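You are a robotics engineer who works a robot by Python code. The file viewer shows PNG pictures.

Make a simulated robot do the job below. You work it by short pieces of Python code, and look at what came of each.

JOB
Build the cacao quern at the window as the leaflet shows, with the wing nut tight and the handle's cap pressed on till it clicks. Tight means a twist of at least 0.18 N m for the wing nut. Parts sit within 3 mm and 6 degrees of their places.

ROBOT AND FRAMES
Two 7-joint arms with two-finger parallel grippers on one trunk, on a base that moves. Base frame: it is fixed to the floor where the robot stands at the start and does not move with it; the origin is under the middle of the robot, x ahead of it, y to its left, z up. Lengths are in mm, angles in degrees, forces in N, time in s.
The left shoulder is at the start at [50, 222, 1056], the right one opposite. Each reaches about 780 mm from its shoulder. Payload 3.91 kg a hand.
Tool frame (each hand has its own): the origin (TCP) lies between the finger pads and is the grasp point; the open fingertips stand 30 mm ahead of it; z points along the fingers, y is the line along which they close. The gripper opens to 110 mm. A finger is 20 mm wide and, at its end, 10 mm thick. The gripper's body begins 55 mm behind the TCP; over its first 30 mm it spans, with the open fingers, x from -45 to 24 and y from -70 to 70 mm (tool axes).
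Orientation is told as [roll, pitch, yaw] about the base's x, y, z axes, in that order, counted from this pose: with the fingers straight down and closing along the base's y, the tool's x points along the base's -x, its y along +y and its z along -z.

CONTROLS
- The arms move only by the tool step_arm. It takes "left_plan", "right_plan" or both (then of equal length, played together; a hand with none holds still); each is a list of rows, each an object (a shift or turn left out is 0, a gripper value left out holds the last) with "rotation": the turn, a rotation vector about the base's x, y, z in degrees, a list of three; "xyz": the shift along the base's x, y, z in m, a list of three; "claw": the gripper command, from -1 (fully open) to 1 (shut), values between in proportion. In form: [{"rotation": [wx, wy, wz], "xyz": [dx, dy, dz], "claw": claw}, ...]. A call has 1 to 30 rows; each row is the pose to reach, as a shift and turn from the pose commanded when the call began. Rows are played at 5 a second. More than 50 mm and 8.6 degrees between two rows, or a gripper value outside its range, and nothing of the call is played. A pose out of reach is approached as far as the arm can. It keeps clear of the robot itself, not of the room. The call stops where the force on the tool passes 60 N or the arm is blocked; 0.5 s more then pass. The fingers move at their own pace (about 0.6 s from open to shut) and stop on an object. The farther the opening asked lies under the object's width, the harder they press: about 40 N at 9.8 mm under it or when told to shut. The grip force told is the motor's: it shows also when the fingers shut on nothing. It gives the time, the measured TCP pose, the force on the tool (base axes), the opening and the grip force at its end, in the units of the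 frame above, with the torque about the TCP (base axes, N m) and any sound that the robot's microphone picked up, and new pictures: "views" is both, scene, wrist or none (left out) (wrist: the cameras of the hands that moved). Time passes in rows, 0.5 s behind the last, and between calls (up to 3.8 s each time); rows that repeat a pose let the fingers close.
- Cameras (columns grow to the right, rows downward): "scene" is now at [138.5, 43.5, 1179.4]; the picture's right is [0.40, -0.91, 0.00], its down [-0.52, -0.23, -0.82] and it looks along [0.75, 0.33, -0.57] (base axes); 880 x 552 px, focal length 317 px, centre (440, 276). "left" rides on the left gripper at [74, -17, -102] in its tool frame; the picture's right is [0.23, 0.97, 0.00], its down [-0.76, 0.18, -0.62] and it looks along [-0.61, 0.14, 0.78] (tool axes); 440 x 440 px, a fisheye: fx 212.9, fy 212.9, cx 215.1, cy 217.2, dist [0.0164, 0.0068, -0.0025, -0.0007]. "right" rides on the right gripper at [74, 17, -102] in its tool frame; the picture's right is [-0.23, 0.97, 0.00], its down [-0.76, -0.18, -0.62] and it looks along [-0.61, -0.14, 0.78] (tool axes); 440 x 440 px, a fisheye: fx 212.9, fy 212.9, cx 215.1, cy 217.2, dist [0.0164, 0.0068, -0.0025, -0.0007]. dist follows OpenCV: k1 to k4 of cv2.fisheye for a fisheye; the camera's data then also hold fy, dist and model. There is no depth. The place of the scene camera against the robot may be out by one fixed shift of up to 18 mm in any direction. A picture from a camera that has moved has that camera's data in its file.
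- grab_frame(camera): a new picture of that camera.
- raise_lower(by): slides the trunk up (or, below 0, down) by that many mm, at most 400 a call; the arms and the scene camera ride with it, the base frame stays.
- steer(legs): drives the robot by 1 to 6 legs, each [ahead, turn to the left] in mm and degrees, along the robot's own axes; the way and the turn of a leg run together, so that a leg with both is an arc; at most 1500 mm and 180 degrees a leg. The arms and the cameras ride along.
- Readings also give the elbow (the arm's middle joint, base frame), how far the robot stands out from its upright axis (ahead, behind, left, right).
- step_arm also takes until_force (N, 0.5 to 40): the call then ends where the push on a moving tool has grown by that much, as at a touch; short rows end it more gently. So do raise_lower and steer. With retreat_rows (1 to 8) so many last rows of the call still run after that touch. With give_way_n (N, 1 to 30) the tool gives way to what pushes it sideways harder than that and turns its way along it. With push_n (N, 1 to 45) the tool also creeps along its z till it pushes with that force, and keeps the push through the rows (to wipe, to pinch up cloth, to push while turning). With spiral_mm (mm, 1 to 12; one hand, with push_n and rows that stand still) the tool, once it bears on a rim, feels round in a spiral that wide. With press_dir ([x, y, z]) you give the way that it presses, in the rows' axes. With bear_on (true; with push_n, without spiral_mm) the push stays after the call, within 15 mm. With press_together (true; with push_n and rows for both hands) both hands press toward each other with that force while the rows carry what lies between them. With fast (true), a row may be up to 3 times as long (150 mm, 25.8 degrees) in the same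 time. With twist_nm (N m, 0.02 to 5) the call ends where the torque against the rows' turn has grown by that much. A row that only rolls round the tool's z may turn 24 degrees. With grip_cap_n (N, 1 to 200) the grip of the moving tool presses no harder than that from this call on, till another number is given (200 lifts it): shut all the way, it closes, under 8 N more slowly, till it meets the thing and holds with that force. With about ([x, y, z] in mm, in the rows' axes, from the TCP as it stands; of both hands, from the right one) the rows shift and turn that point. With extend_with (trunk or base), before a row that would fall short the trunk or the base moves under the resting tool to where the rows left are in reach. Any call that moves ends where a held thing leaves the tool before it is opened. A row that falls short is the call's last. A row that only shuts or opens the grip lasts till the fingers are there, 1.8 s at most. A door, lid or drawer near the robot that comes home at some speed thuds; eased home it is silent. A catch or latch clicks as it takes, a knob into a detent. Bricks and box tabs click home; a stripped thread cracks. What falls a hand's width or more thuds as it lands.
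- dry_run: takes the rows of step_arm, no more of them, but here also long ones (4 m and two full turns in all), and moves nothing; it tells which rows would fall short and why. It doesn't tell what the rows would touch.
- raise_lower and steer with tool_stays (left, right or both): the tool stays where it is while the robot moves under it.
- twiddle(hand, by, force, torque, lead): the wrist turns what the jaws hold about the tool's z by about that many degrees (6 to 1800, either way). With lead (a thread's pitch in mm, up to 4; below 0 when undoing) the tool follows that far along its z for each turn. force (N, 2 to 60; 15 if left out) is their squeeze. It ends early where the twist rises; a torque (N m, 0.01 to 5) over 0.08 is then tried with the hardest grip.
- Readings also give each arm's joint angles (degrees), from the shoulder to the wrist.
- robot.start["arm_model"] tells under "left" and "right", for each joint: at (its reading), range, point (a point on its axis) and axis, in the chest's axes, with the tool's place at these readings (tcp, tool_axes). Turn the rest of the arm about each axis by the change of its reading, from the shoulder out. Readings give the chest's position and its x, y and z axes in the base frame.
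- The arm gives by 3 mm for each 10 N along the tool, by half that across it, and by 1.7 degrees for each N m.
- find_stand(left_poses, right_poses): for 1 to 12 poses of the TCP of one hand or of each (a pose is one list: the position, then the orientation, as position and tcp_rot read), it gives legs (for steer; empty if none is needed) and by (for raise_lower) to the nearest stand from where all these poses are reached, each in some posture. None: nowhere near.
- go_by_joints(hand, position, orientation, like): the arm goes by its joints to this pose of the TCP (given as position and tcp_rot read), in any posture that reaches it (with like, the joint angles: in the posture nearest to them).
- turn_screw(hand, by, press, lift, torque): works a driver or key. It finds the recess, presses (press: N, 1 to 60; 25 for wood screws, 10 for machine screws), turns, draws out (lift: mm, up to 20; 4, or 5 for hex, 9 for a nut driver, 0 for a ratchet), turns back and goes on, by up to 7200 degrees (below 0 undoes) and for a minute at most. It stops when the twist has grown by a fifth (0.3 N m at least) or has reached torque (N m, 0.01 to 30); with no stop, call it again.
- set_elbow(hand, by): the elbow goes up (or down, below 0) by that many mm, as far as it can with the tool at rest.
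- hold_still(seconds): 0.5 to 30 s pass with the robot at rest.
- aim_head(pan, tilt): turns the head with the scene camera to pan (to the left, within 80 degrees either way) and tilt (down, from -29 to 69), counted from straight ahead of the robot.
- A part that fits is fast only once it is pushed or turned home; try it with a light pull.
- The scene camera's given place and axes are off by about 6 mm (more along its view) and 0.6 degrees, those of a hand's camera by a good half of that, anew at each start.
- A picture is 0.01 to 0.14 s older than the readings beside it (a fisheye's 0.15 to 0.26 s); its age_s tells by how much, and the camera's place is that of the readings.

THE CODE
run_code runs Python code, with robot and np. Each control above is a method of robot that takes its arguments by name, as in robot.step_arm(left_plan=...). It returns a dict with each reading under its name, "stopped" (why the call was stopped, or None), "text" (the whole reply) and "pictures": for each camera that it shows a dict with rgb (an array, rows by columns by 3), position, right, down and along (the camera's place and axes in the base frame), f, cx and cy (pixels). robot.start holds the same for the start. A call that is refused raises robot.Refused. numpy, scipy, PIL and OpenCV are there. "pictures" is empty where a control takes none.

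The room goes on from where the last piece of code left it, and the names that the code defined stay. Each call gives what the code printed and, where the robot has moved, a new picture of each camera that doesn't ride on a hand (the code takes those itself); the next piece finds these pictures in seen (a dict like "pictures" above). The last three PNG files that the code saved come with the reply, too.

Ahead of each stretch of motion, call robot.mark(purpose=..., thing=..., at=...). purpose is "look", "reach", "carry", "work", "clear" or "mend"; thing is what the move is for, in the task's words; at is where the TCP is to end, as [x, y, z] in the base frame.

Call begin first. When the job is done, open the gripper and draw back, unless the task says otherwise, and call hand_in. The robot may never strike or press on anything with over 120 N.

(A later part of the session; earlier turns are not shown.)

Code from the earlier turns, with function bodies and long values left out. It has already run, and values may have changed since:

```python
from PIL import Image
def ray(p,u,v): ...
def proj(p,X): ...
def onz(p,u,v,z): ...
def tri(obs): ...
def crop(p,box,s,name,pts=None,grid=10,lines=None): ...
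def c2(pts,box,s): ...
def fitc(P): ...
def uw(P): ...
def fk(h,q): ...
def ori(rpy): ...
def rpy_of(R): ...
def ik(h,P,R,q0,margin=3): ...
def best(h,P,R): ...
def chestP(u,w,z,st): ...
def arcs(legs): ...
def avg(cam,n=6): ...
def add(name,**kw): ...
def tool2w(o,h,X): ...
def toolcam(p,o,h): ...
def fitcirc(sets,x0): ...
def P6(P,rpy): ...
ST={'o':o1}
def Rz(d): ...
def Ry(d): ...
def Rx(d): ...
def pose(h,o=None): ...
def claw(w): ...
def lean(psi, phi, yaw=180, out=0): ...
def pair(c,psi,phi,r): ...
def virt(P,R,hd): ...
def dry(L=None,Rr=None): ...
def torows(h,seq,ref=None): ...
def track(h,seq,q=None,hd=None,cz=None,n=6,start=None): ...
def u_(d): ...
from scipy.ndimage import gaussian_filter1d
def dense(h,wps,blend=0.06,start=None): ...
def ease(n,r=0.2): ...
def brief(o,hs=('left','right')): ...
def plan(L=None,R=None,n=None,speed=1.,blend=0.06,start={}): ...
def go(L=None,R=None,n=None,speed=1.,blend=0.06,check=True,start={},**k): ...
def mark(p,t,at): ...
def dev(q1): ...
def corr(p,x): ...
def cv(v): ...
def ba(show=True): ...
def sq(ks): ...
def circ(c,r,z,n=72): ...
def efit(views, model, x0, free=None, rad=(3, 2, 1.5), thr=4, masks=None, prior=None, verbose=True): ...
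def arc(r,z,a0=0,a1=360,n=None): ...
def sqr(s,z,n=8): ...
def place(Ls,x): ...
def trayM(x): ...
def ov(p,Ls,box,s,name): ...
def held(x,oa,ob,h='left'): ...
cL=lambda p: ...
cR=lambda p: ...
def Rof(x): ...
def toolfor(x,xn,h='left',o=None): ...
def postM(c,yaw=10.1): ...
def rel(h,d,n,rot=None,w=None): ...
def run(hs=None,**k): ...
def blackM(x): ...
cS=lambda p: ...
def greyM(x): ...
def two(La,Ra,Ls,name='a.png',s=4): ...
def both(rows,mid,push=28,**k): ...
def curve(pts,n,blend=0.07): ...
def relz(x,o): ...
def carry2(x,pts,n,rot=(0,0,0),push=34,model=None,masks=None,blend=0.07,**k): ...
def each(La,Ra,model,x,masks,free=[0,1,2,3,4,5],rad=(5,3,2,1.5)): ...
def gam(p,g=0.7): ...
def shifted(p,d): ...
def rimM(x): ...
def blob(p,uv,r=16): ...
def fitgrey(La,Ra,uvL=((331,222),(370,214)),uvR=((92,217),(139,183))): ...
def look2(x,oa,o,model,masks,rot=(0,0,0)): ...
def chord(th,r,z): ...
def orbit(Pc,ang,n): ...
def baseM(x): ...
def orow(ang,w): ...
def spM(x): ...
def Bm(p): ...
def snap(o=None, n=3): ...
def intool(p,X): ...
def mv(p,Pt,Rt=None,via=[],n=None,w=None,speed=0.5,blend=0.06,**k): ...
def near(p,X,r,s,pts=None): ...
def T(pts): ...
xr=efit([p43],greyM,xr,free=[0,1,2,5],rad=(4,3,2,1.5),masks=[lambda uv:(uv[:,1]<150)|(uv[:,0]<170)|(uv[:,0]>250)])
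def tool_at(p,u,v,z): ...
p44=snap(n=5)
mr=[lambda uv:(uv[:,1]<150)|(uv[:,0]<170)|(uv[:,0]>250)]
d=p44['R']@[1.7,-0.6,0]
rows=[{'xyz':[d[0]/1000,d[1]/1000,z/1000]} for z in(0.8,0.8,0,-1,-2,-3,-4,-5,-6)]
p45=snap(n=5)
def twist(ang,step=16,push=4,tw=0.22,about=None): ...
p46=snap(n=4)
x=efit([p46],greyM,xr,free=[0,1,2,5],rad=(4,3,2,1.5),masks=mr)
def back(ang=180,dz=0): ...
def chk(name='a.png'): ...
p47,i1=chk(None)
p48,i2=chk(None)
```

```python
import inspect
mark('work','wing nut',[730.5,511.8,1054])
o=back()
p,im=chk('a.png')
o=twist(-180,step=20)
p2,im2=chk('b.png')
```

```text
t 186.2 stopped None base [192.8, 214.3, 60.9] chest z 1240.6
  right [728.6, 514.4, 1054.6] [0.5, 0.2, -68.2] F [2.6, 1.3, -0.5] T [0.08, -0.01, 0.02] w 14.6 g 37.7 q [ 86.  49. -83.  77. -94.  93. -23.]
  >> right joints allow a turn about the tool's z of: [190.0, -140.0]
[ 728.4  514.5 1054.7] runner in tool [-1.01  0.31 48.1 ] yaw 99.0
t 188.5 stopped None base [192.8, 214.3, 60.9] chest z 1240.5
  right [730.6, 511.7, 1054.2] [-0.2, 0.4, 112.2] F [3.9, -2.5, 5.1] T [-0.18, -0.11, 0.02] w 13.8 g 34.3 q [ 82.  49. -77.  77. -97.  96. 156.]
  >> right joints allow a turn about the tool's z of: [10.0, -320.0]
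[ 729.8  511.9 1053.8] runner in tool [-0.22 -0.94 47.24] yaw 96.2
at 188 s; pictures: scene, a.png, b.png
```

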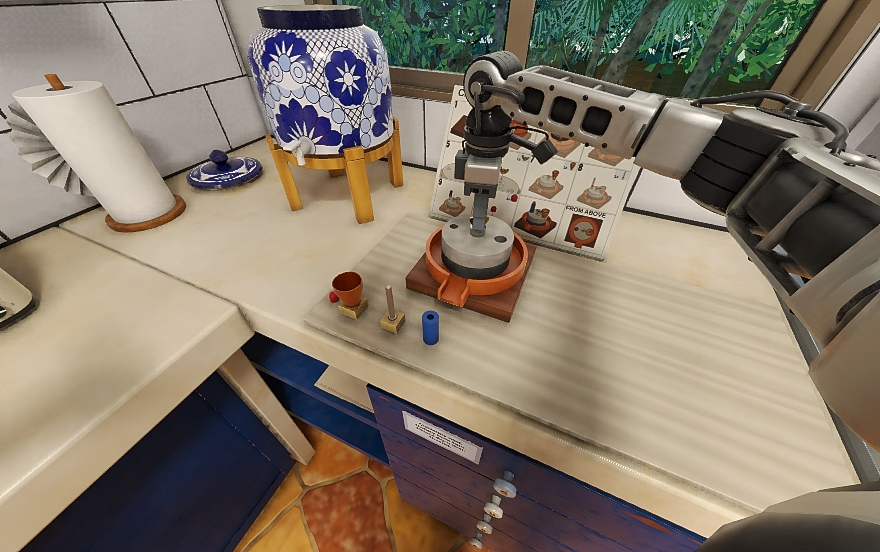

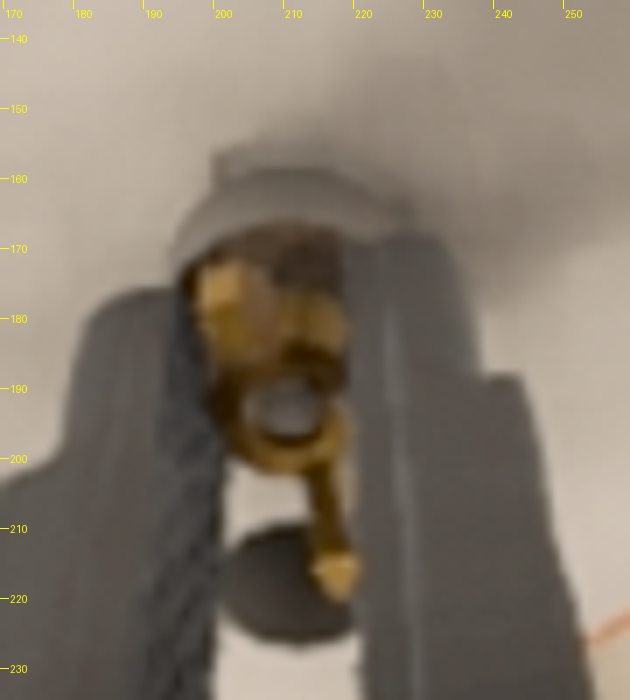

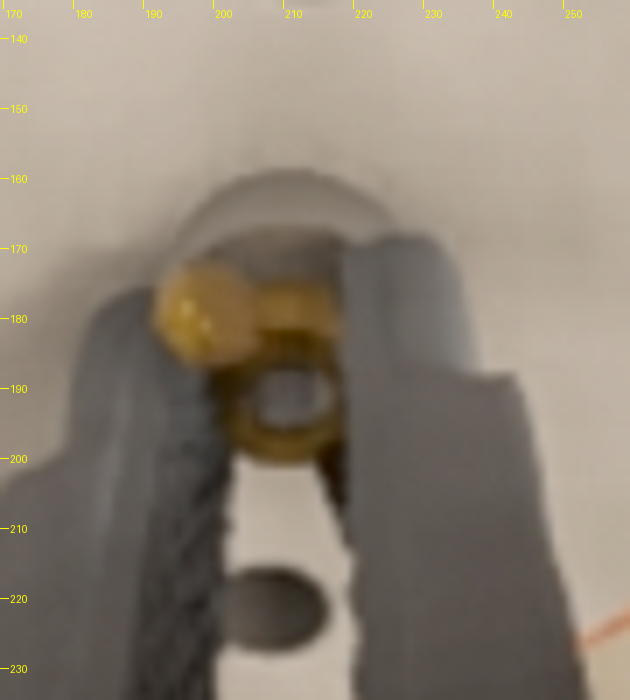

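```python
g=robot.grab_frame(camera='right')
print([k for k in g.keys()])
print(g['text'][:600])
print(ST['o']['text'])
p=snap(n=8)
crop(gam(p),(160,125,270,245),8,'a.png')
s=avg('scene',6);s['hd']=60.9;s=cS(s)
im,box=near(s,[730,512,1020],35,12);im.save('b.png')
```

```text
['stopped', 'text', 'taken', 'pictures']
taken
clock: 188.5
left_position: [153.5, 686.1, 1111.6]
left_tcp_rot: [-0.2, 22.2, -118.8]
left_ft_force: [-1.1, 0.5, 0.2]
left_wrist_torque: [-0.02, -0.01, 0.0]
left_width: 37.5
left_grasp_force: 0.0
left_joint angles: [75.3, 70.8, -62.7, 130.7, -103.9, 91.8, 57.4]
left_elbow: [-159.7, 596.4, 1219.5]
right_position: [730.6, 511.7, 1054.2]
right_tcp_rot: [-0.2, 0.4, 112.2]
right_ft_force: [3.9, -2.5, 5.1]
right_wrist_torque: [-0.18, -0.11, 0.02]
right_width: 13.8
right_grasp_force: 34.3
right_joint angles: [82.3, 48.6, -76.8, 76.7, -97.0, 96.3, 155.8]
right_elbow: [701.2, 225.6, 1215.5]
right joints allow a turn about the tool's z of: [10.0, -320.0]
trunk travel left (down, up): [-485.0, -3.0]
robot x, y, heading: [192.8, 214.3, 60.9]
stands out: [582.0, 293.0, 564.0, 498.0]
chest position: [196.2, 210.4, 1240.5]
chest axes: [[0.4883, 0.8727, 0.0004], [-0.8727, 0.4883, 0.0004], [0.0002, -0.0005, 1.0]]
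head pan, tilt: [-27.0, 43.1]
stops so far: 1
at 188 s; pictures: a.png, b.png
```

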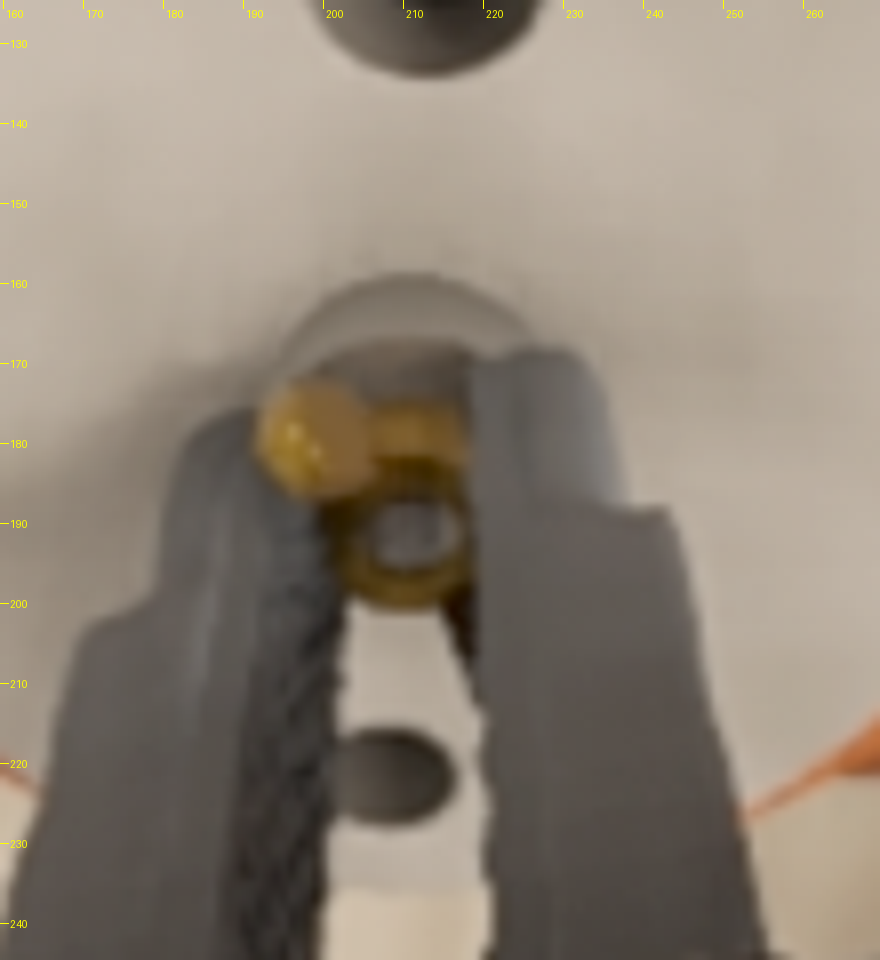

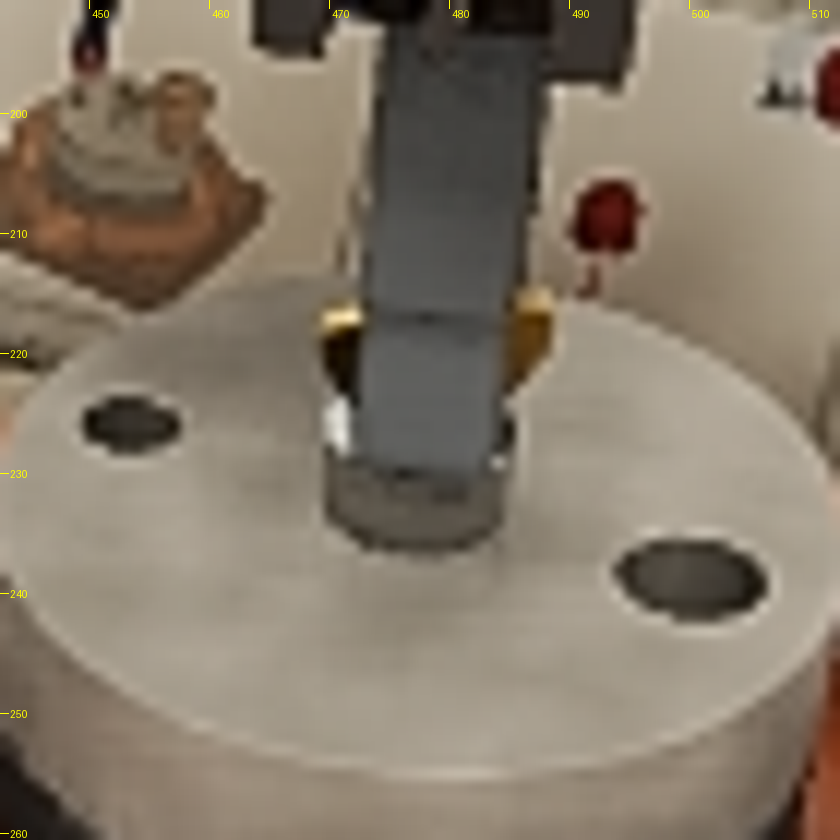

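```python
for nm,(u,v) in dict(post=(211.3,191.3),hubfar=(210.5,200.7),hubnear=(211,182),hubbot=(211,175.3),sptop=(211,166.8),spbot=(211,158.8),wing=(197,179)).items():
    print(nm,[tool_at(p,u,v,z)[:2].round(1).tolist() for z in (15,20,22,24,28,30,32,34,47)])
```

```text
post [[4.4, 1.4], [1.4, 0.6], [0.2, 0.3], [-1.0, -0.0], [-3.4, -0.7], [-4.6, -1.0], [-5.8, -1.3], [-7.0, -1.6], [-14.8, -3.6]]
hubfar [[-2.4, -0.8], [-5.7, -1.7], [-7.1, -2.1], [-8.4, -2.4], [-11.0, -3.1], [-12.3, -3.5], [-13.7, -3.8], [-15.0, -4.2], [-23.6, -6.4]]
hubnear [[10.9, 2.8], [8.2, 2.0], [7.1, 1.8], [6.1, 1.5], [3.9, 0.9], [2.8, 0.6], [1.7, 0.3], [0.6, 0.0], [-6.4, -1.8]]
hubbot [[15.4, 3.9], [12.9, 3.2], [11.9, 2.9], [10.9, 2.7], [8.9, 2.1], [7.9, 1.9], [6.9, 1.6], [5.9, 1.3], [-0.7, -0.4]]
sptop [[20.9, 5.2], [18.6, 4.6], [17.7, 4.3], [16.8, 4.1], [15.0, 3.6], [14.1, 3.4], [13.2, 3.1], [12.3, 2.9], [6.4, 1.3]]
spbot [[25.9, 6.4], [23.8, 5.8], [23.0, 5.6], [22.2, 5.4], [20.6, 4.9], [19.7, 4.7], [18.9, 4.5], [18.1, 4.3], [12.7, 2.8]]
wing [[15.0, -5.0], [12.4, -6.0], [11.4, -6.5], [10.4, -6.9], [8.4, -7.7], [7.4, -8.2], [6.4, -8.6], [5.3, -9.0], [-1.3, -11.8]]
at 188 s; pictures: none, as the robot has not moved
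```

```python
mark('work','wing nut',[730.5,511.8,1054])
o=back()
p,im=chk('a.png')
o=twist(-180,step=7.5,tw=0.22)
p2,im2=chk('b.png')
```

```text
t 192.1 stopped None base [192.7, 214.3, 60.9] chest z 1238.2
  right [728.7, 513.9, 1050.7] [0.1, 0.2, -67.8] F [0.3, -0.2, 0.9] T [0.0, 0.0, 0.05] w 24.8 g 39.5 q [ 85.  49. -81.  77. -94.  94. -24.]
  >> right joints allow a turn about the tool's z of: [190.0, -140.0]
[ 728.7  514.4 1050.2] runner in tool [-1.28  1.25 43.42] yaw 99.2
t 198.9 stopped None base [192.8, 214.3, 60.9] chest z 1237.6
  right [730.5, 511.1, 1048.8] [-0.1, 0.4, 112.0] F [4.9, -5.2, 3.3] T [-0.13, -0.1, 0.06] w 25.1 g 39.6 q [ 80.  48. -74.  77. -98.  97. 156.]
  >> right joints allow a turn about the tool's z of: [10.0, -320.0]
[ 730.   511.2 1050. ] runner in tool [-1.32 -0.48 42.82] yaw 97.5
at 199 s; pictures: scene, a.png, b.png
```

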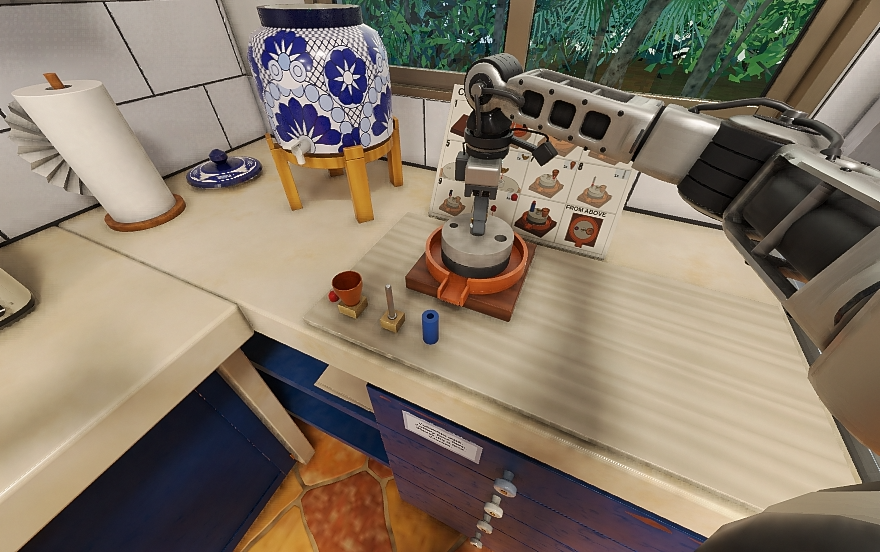

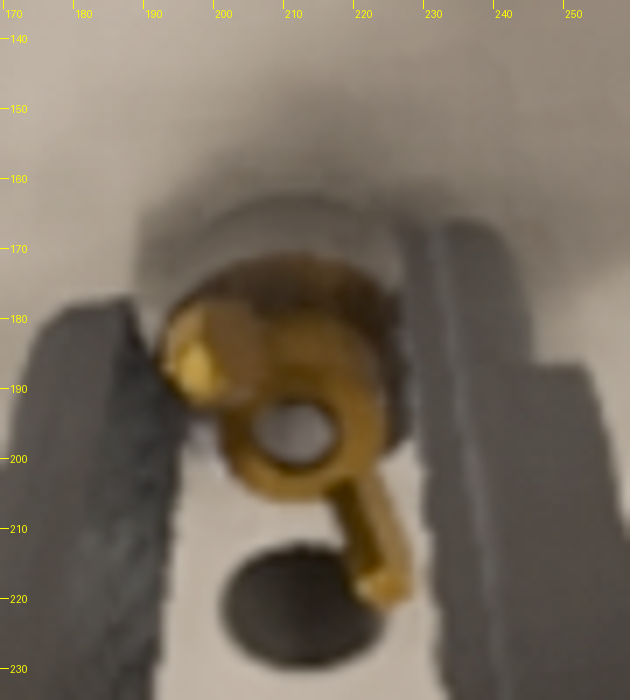

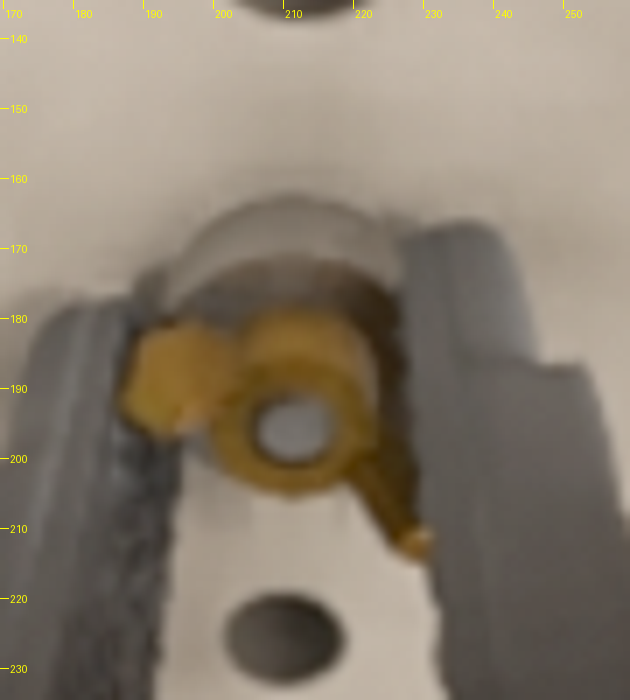

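```python
p=snap(n=8)
crop(gam(p),(180,155,245,225),14,'a.png')
for nm,(u,v) in dict(post=(211.5,195.7),hubfar=(211,205.4),hubnear=(211,186),hubbot=(211,178.9),sptop=(211,171),spbot=(211,162.6)).items():
    print(nm,[tool_at(p,u,v,z)[:2].round(1).tolist() for z in (17,18,19,20,26,27,28,29,42,43)])
s=avg('scene',6);s['hd']=60.9;s=cS(s)
im,box=near(s,[730,512,1020],35,12);im.save('b.png')
```

```text
post [[-0.1, 0.4], [-0.7, 0.2], [-1.4, 0.1], [-2.0, -0.1], [-5.8, -1.1], [-6.4, -1.2], [-7.0, -1.4], [-7.6, -1.6], [-15.8, -3.6], [-16.4, -3.8]]
hubfar [[-7.5, -1.8], [-8.2, -1.9], [-8.9, -2.1], [-9.6, -2.3], [-13.8, -3.4], [-14.5, -3.6], [-15.2, -3.7], [-15.8, -3.9], [-24.8, -6.3], [-25.5, -6.4]]
hubnear [[7.1, 1.8], [6.5, 1.6], [5.9, 1.5], [5.4, 1.3], [2.0, 0.5], [1.4, 0.3], [0.8, 0.2], [0.3, 0.0], [-7.1, -1.9], [-7.7, -2.1]]
hubbot [[12.0, 3.0], [11.5, 2.9], [10.9, 2.7], [10.4, 2.6], [7.3, 1.7], [6.8, 1.6], [6.2, 1.5], [5.7, 1.3], [-1.1, -0.5], [-1.6, -0.6]]
sptop [[17.3, 4.3], [16.8, 4.2], [16.3, 4.0], [15.8, 3.9], [13.0, 3.1], [12.5, 3.0], [12.0, 2.9], [11.5, 2.7], [5.3, 1.1], [4.8, 1.0]]
spbot [[22.7, 5.6], [22.3, 5.5], [21.8, 5.4], [21.4, 5.2], [18.8, 4.5], [18.4, 4.4], [17.9, 4.3], [17.5, 4.2], [11.9, 2.7], [11.5, 2.6]]
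at 199 s; pictures: a.png, b.png
```

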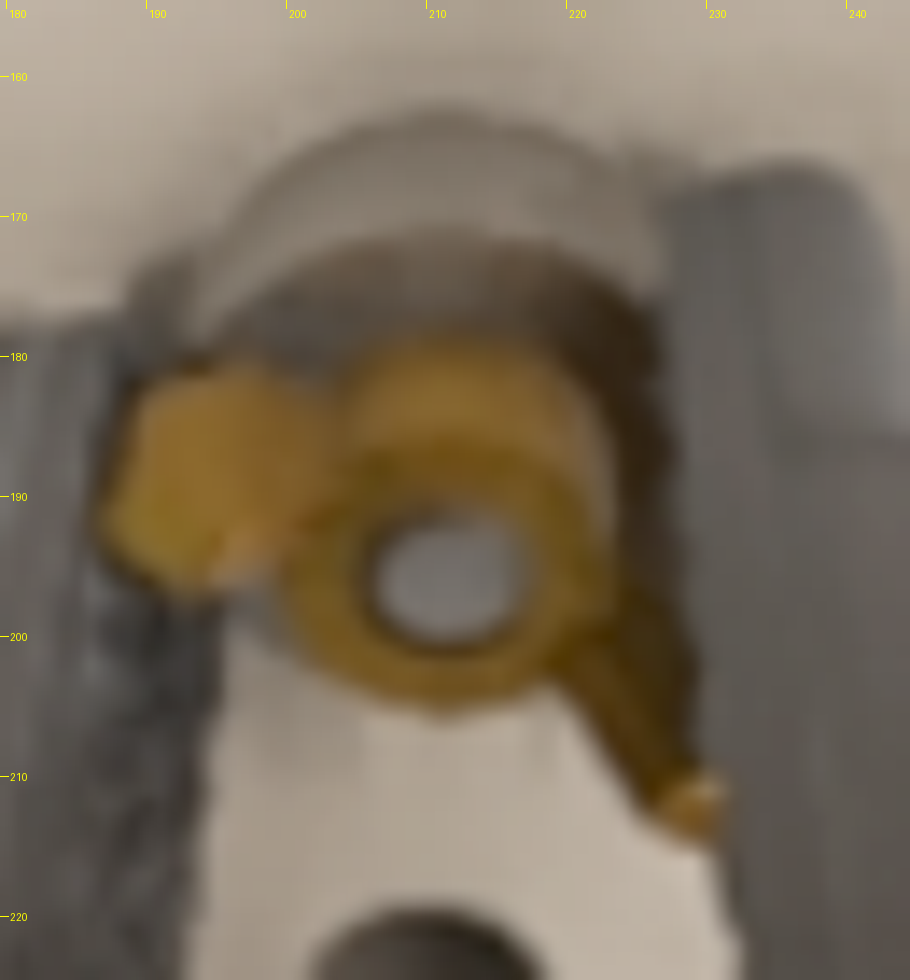

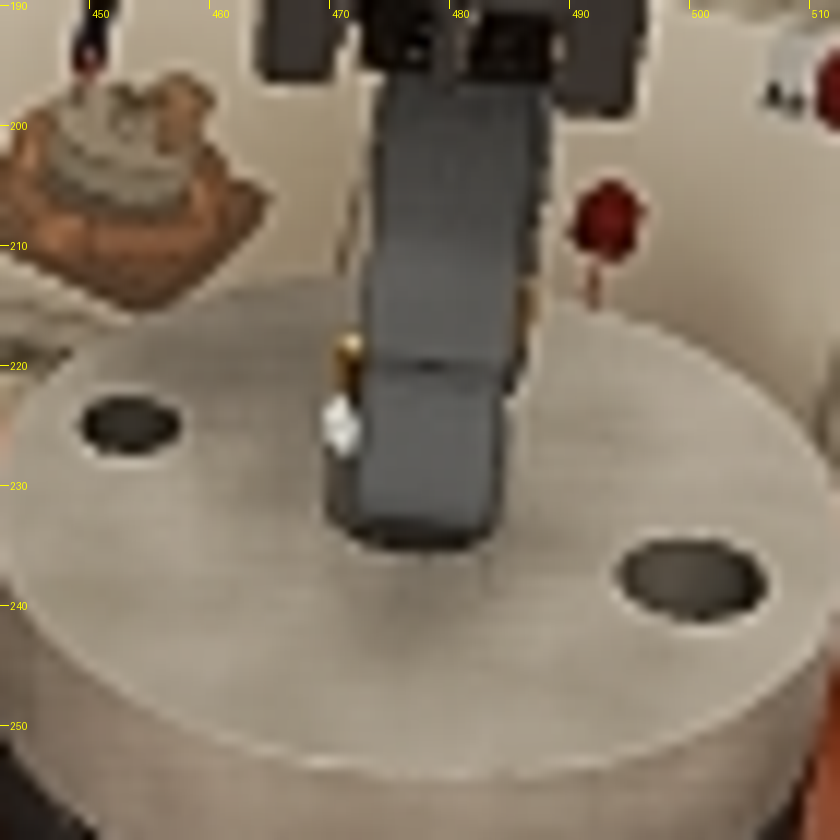

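```python
def back2(ang,dz,dxy=(0,0)):
    n=int(np.ceil(ang/23));d=np.array([dxy[0],dxy[1],dz])/1000
    rows=[{'claw':claw(44)}]+[{'rotation':[0,0,ang*(i+1)/n],'xyz':[float(x) for x in d*min(1,(i+1)/3)]} for i in range(n)]
    last=dict(rows[-1]);rows+=[dict(last),dict(last,claw=claw(5)),dict(last,claw=claw(5))]
    try: return run(right_plan=rows)
    except robot.Refused as e:
        print('refused',e)
        rows=[{'claw':claw(44),'xyz':[float(x) for x in d]},{'claw':claw(44),'xyz':[float(x) for x in d]}]+[{'rotation':[0,0,ang*(i+1)/n],'xyz':[float(x) for x in d]} for i in range(n)]
        last=dict(rows[-1]);rows+=[dict(last),dict(last,claw=claw(5)),dict(last,claw=claw(5))]
        return run(right_plan=rows)
mark('work','wing nut',[730.0,512.3,1054])
o=back2(200,5.5)
p,im=chk('a.png')
```

```text
t 202.8 stopped None base [192.8, 214.3, 60.9] chest z 1238.8
  right [727.2, 514.4, 1054.5] [0.4, 0.1, -47.7] F [-0.5, 0.7, 0.3] T [0.05, -0.03, 0.01] w 14.2 g 32.5 q [ 83.  49. -78.  77. -96.  96. -44.]
  >> right joints allow a turn about the tool's z of: [210.0, -120.0]
[ 727.2  514.2 1054.7] runner in tool [-1.99  0.42 47.52] yaw 99.1
at 203 s; pictures: scene, a.png
```

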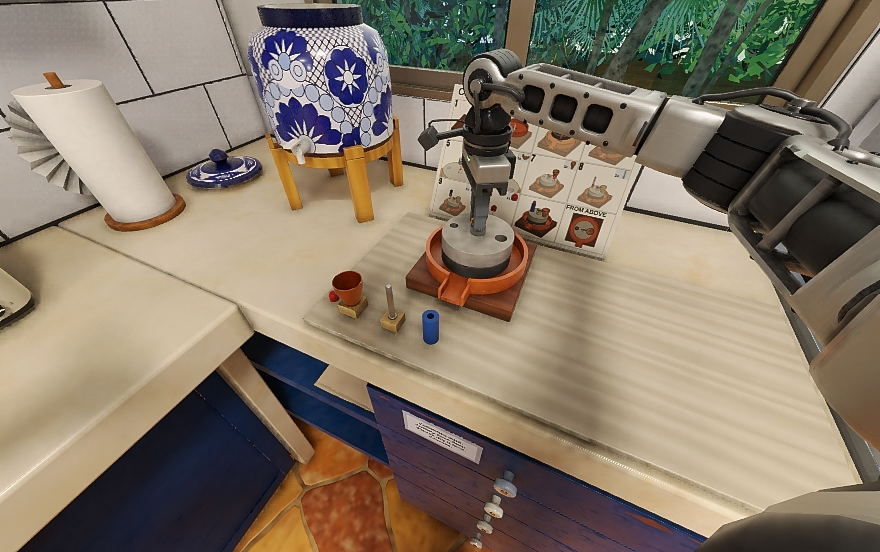

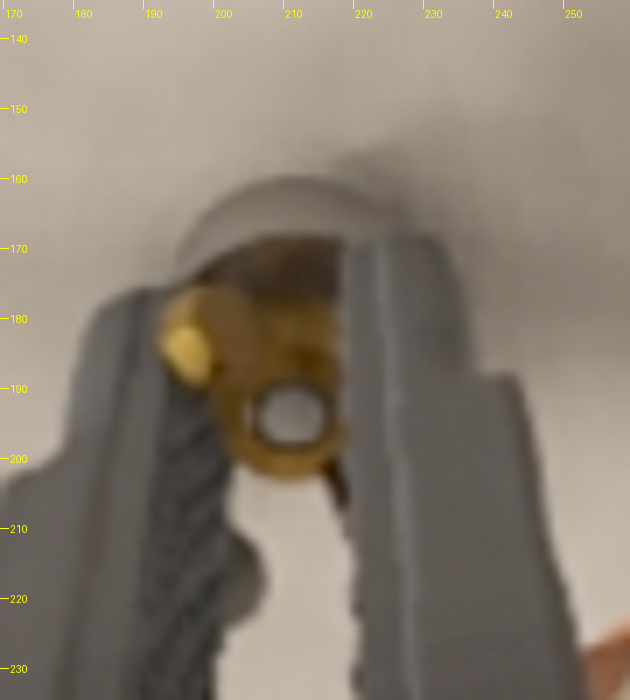

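```python
mark('work','wing nut',[729.8,512.3,1054])
n=27;rows=[{'rotation':[0,0,-200*(i+1)/n]} for i in range(n)]
o=run(right_plan=rows,twist_nm=0.22,about=[0.9,-0.8,0.])
print(o['text'].split('left_position')[0])
p2,im2=chk('b.png')
```

```text
t 208.6 stopped None base [192.7, 214.3, 60.9] chest z 1242.8
  right [731.4, 509.1, 1053.3] [0.2, 0.5, 111.9] F [0.8, -2.0, 1.2] T [-0.15, -0.15, 0.02] w 14.1 g 32.1 q [  79.   48.  -72.   77. -100.   98.  156.]
  >> right joints allow a turn about the tool's z of: [10.0, -320.0]
clock: 208.6

[ 730.8  509.7 1054. ] runner in tool [-2.55 -0.92 46.73] yaw 95.9
at 209 s; pictures: scene, b.png
```

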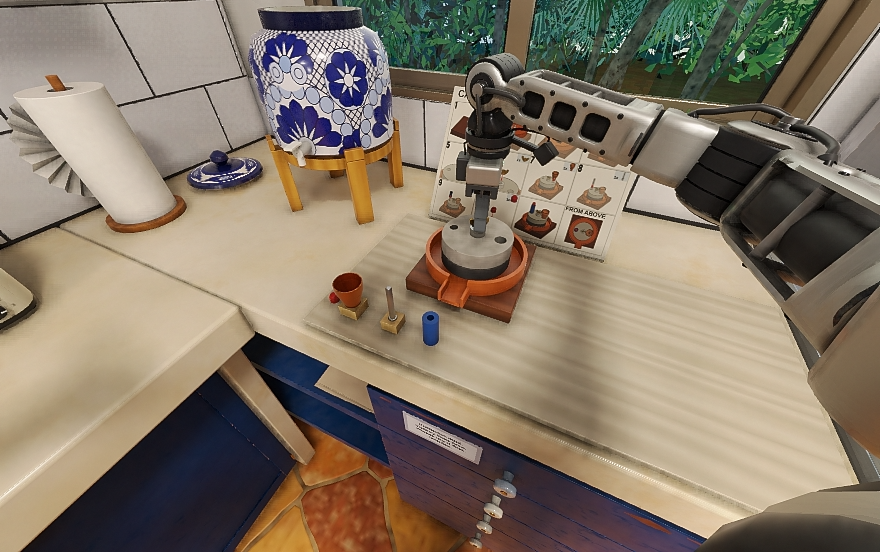

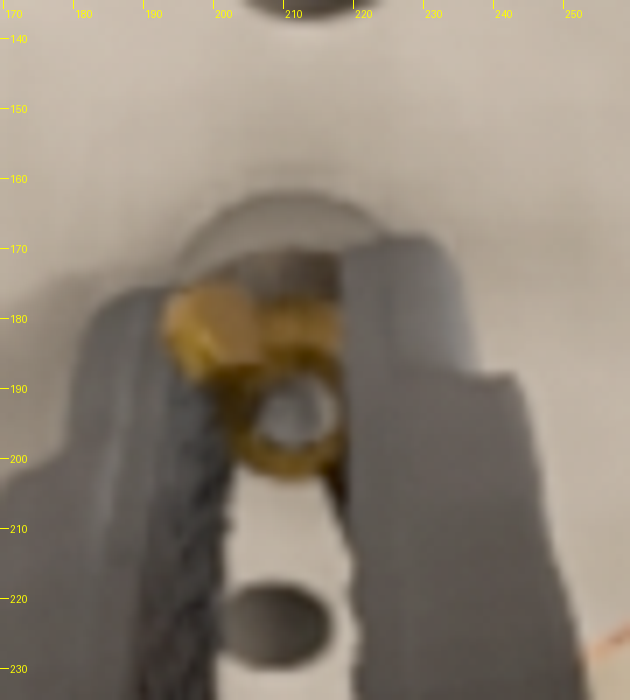

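```python
pA=p if False else None
pn=snap(n=10)
crop(gam(pn),(180,155,245,225),14,'a.png')
im=pn['rgb'].astype(float)
for v in range(157,208): print(v,im[v,209:214].mean(0).round())
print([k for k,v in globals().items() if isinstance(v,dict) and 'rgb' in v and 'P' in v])
```

```text
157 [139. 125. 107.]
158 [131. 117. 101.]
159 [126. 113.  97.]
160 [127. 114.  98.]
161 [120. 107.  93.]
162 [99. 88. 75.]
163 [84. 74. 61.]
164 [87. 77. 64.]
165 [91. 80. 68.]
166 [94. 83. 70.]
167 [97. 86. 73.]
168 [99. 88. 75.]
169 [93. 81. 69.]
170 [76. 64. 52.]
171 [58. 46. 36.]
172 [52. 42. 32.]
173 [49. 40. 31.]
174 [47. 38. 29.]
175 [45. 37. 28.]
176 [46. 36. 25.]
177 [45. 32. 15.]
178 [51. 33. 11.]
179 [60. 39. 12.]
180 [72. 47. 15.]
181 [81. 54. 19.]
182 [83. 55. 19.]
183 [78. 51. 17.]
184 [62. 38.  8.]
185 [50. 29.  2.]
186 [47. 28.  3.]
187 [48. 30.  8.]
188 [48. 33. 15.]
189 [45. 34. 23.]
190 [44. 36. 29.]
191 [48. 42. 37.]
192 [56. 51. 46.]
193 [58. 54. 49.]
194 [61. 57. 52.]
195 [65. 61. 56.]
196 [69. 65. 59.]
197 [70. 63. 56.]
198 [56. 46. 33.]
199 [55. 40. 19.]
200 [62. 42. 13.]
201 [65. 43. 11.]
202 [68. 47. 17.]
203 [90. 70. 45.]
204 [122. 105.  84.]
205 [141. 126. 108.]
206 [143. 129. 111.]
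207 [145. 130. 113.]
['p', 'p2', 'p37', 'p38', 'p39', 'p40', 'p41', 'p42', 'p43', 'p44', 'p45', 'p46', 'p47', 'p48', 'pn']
at 209 s; pictures: a.png
```

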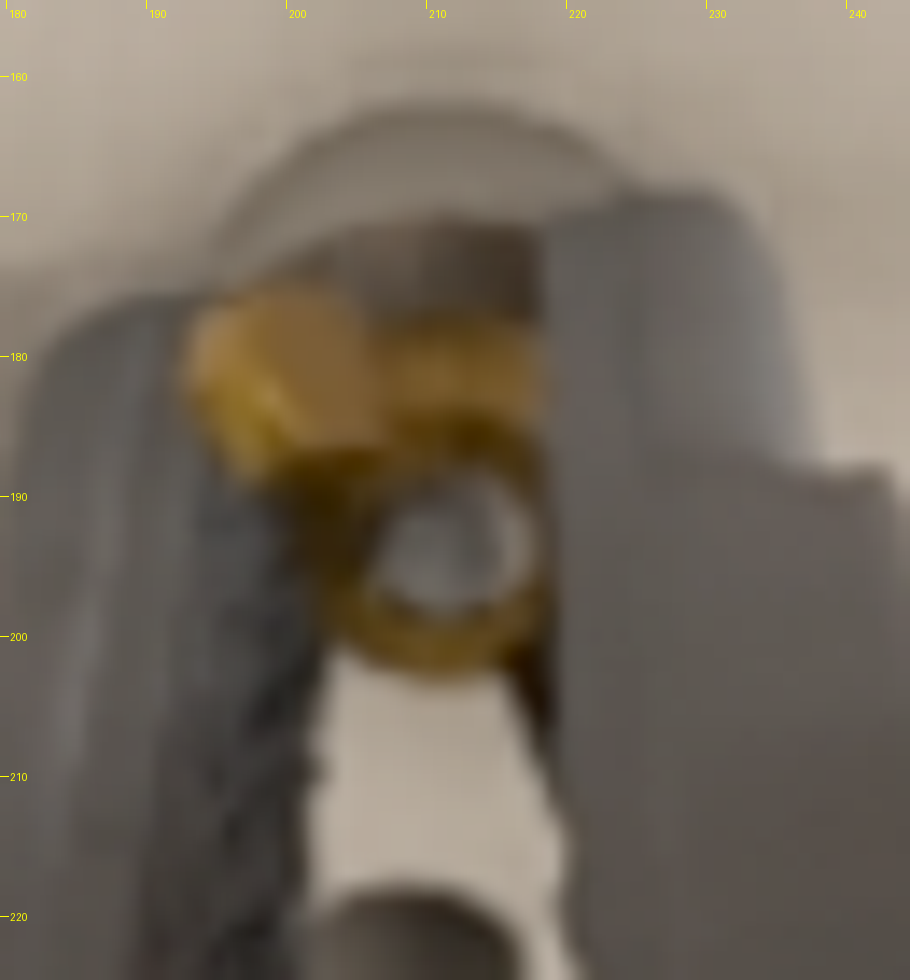

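```python
def edge(im,u0,u1,v0,v1,sgn):
    g=im[:,u0:u1].astype(float).mean((1,2));vs=np.arange(v0,v1,0.05)
    from scipy.interpolate import CubicSpline
    cs=CubicSpline(np.arange(len(g)),gaussian_filter1d(g,0.5));d=cs(vs,1)*sgn;return vs[d.argmax()]
ims=[]
for nm in ['p44','p45','p46','p47','p48','p','pn']:
    q=globals()[nm];im=q['rgb']
    x=efit([q],greyM,xr,free=[0,1,2,5],rad=(4,3,2,1.5),masks=mr,verbose=False);t=intool(q,x)
    print(nm,q['P'].round(1),rpy_of(q['R']).round(0) if hasattr(rpy_of(q['R']),'round') else rpy_of(q['R']),t)
    ims.append(crop(gam(q),(190,150,235,215),6,None))
W=Image.new('RGB',(270*4,390*2))
for i,m in enumerate(ims): W.paste(m,(270*(i%4),390*(i//4)))
W.save('a.png')
```

```text
p44 [ 730.4  515.  1065.8] [ 0.  0. 62.] [ 2.55 -1.32 58.61]
p45 [ 730.2  512.9 1059.9] [-0.  0. 62.] [ 0.92 -0.75 53.86]
p46 [ 729.1  512.3 1057.5] [ -0.   0. 112.] [ 0.75 -0.88 50.22]
p47 [ 728.9  512.9 1054.7] [  0.   0. -68.] [-0.44  0.38 48.51]
p48 [ 730.5  511.6 1054.9] [ -0.   0. 112.] [-0.92 -0.82 47.43]
p [ 727.2  514.2 1054.7] [  0.   0. -48.] [-1.99  0.42 47.52]
pn [ 730.8  509.7 1054. ] [  0.   0. 112.] [-2.54 -0.92 46.74]
at 209 s; pictures: a.png
```

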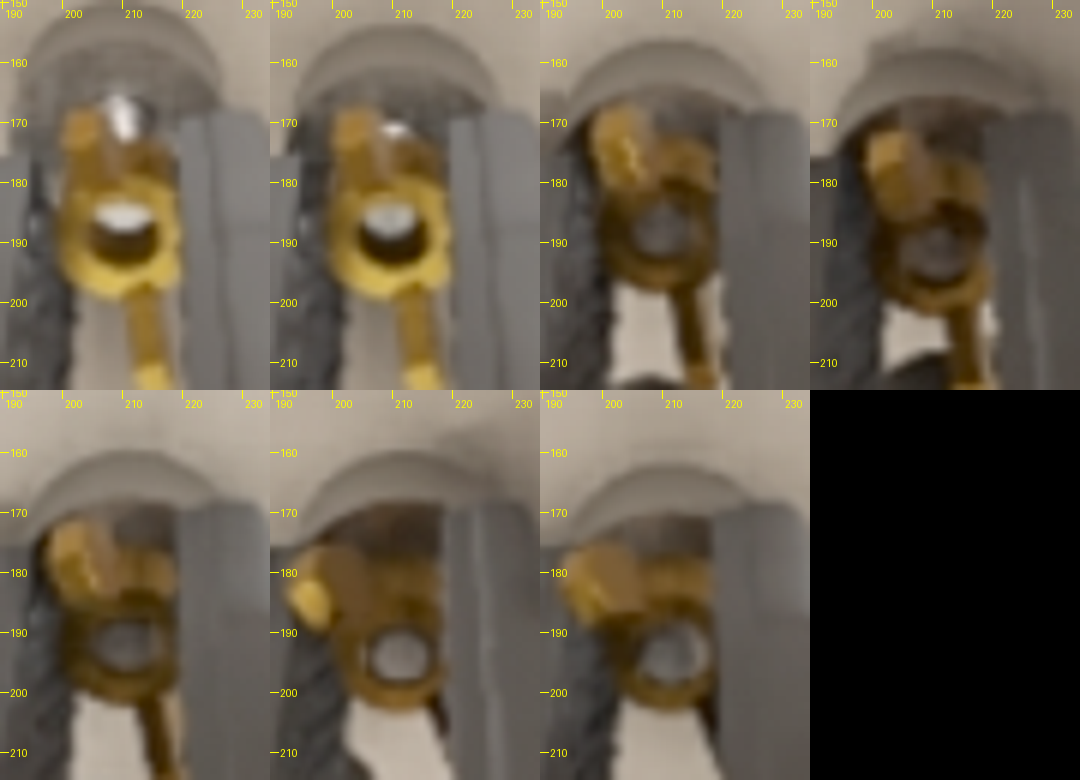

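```python
def back3(ang,about,dz=0):
    n=int(np.ceil(ang/8.5)) if about is not None else int(np.ceil(ang/23))
    rows=[{'claw':claw(44)}]+[{'rotation':[0,0,ang*(i+1)/n]} for i in range(n)]
    last=dict(rows[-1]);rows+=[dict(last,claw=claw(5)),dict(last,claw=claw(5))]
    return run(right_plan=rows)
mark('work','wing nut',[729.8,512.3,1054])
o=back2(180,0,(-2.2,2.0))
p,im=chk('a.png')
```

```text
t 212.0 stopped None base [192.8, 214.3, 60.9] chest z 1241.1
  right [729.1, 514.2, 1054.4] [0.2, 0.2, -67.9] F [2.9, 1.4, 0.1] T [0.04, -0.03, -0.01] w 14.1 g 32.0 q [ 83.  49. -79.  77. -96.  95. -24.]
  >> right joints allow a turn about the tool's z of: [190.0, -140.0]
[ 729.1  514.6 1054. ] runner in tool [-1.24  0.4  47.23] yaw 99.1
at 212 s; pictures: scene, a.png
```

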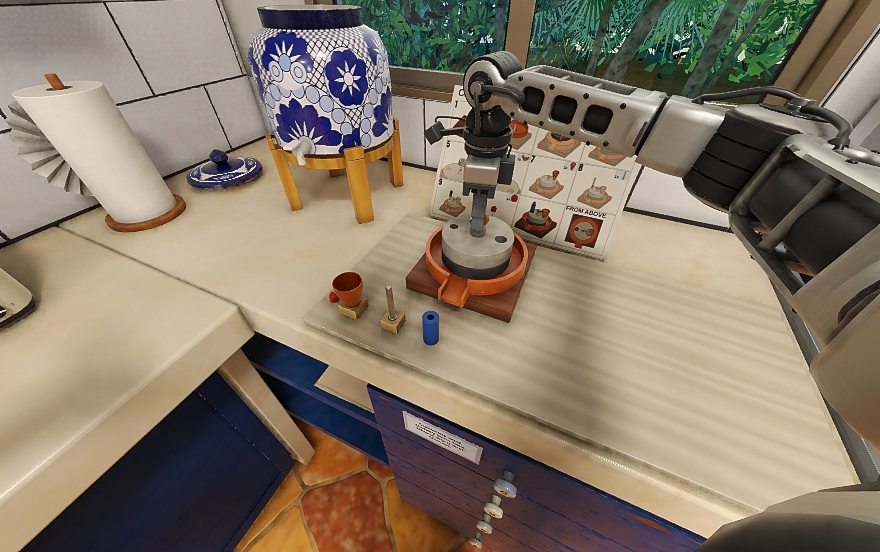

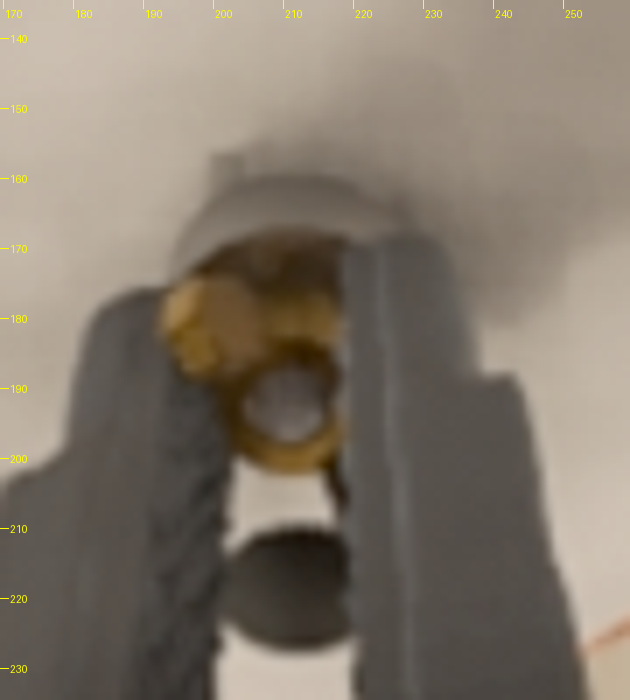

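```python
def stroke(ang=180,n=20,about=[0.6,-0.9,0.],dz=-0.5,tw=0.22):
    rows=[{'rotation':[0,0,-ang*(i+1)/n],'xyz':[0,0,dz/1000*(i+1)/n]} for i in range(n)]
    return run(right_plan=rows,twist_nm=tw,about=about)
o=stroke(180,22)
p2,im2=chk('b.png')
```

```text
t 216.5 stopped stopped in row 13 (right hand): the torque grew by the amount asked; the commanded pose is now the measured one base [192.7, 214.3, 60.9] chest z 1241.0
  right [731.8, 512.5, 1054.2] [0.5, 0.8, -167.8] F [0.6, 0.8, 0.5] T [-0.03, 0.02, -0.09] w 14.1 g 31.6 q [ 81.  48. -75.  77. -99.  97.  76.]
  >> right joints allow a turn about the tool's z of: [100.0, -240.0]
  >> stopped in row 13 (right hand): the torque grew by the amount asked; the commanded pose is now the measured one
[ 730.8  512.4 1053.3] runner in tool [-1.06 -0.95 46.96] yaw 99.1
at 216 s; pictures: scene, b.png
```

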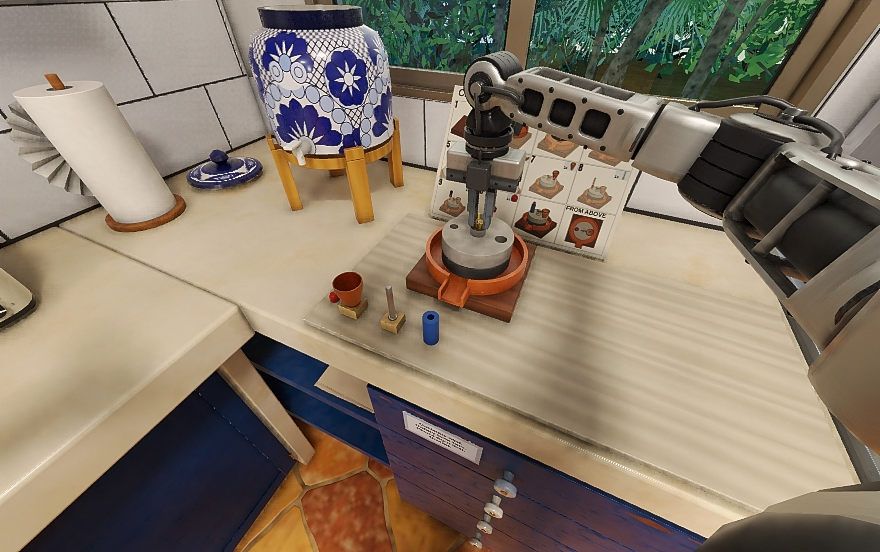

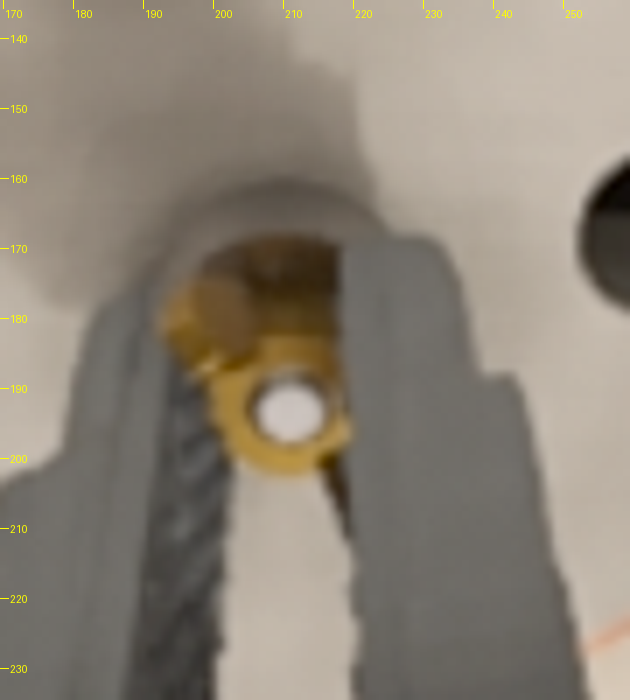

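```python
mark('work','wing nut',[731,512.4,1054])
rows=[{'rotation':[0,0,-1.0*(i+1)]} for i in range(4)]
o=run(right_plan=rows,twist_nm=0.45)
p2,im2=chk('b.png')
```

```text
t 217.7 stopped None base [192.8, 214.3, 60.9] chest z 1241.1
  right [731.6, 512.4, 1054.2] [0.4, 0.8, -171.0] F [3.9, -0.9, -1.4] T [0.0, -0.01, 0.19] w 14.2 g 32.6 q [ 81.  48. -75.  77. -99.  97.  79.]
  >> right joints allow a turn about the tool's z of: [90.0, -250.0]
[ 731.2  512.2 1054.1] runner in tool [-0.91 -1.01 47.04] yaw 98.5
at 218 s; pictures: scene, b.png
```

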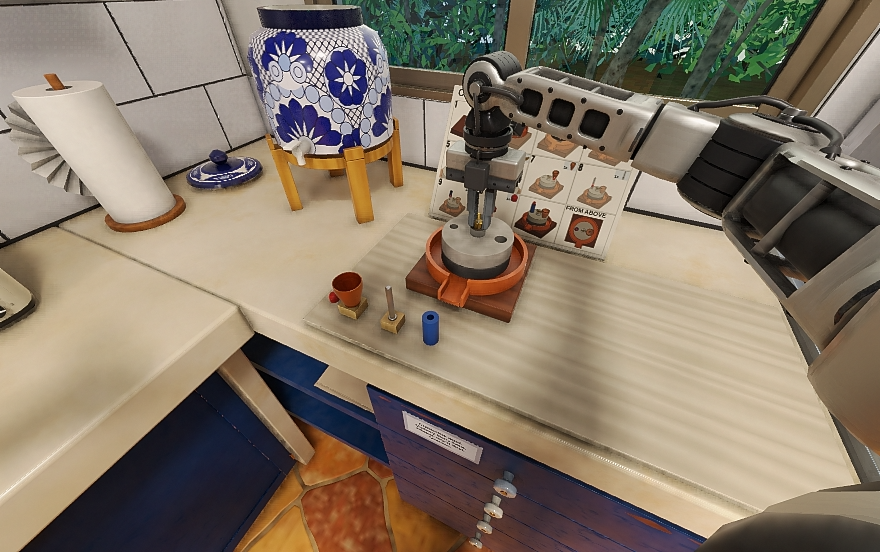

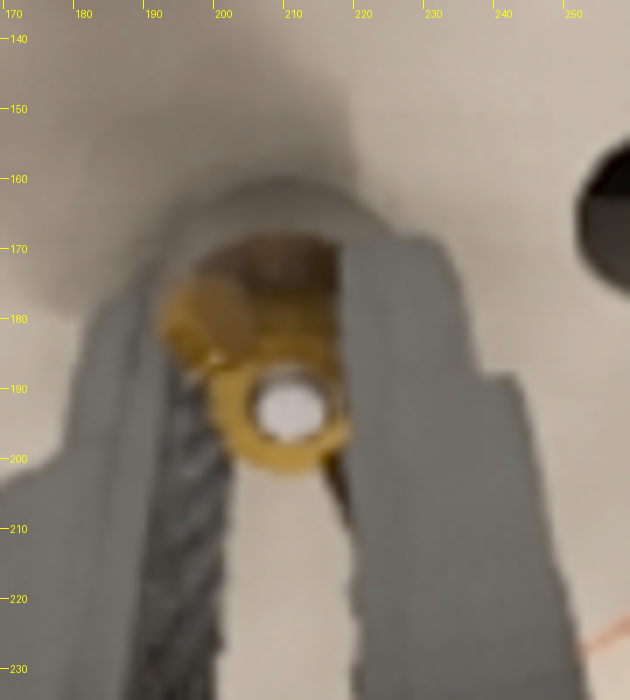

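```python
rows=[{'rotation':[0,0,-1.0*(i+1)]} for i in range(4)]
o=run(right_plan=rows,twist_nm=0.22)
p2,im2=chk('b.png')
```

```text
t 218.7 stopped None base [192.7, 214.3, 60.9] chest z 1241.0
  right [731.6, 512.3, 1054.2] [0.4, 0.7, -174.9] F [0.0, -1.2, -1.4] T [0.03, 0.01, 0.23] w 14.2 g 33.1 q [ 81.  48. -74.  77. -99.  97.  83.]
  >> right joints allow a turn about the tool's z of: [90.0, -250.0]
[ 731.3  512.8 1054.2] runner in tool [-0.92 -1.03 46.97] yaw 98.2
at 219 s; pictures: scene, b.png
```

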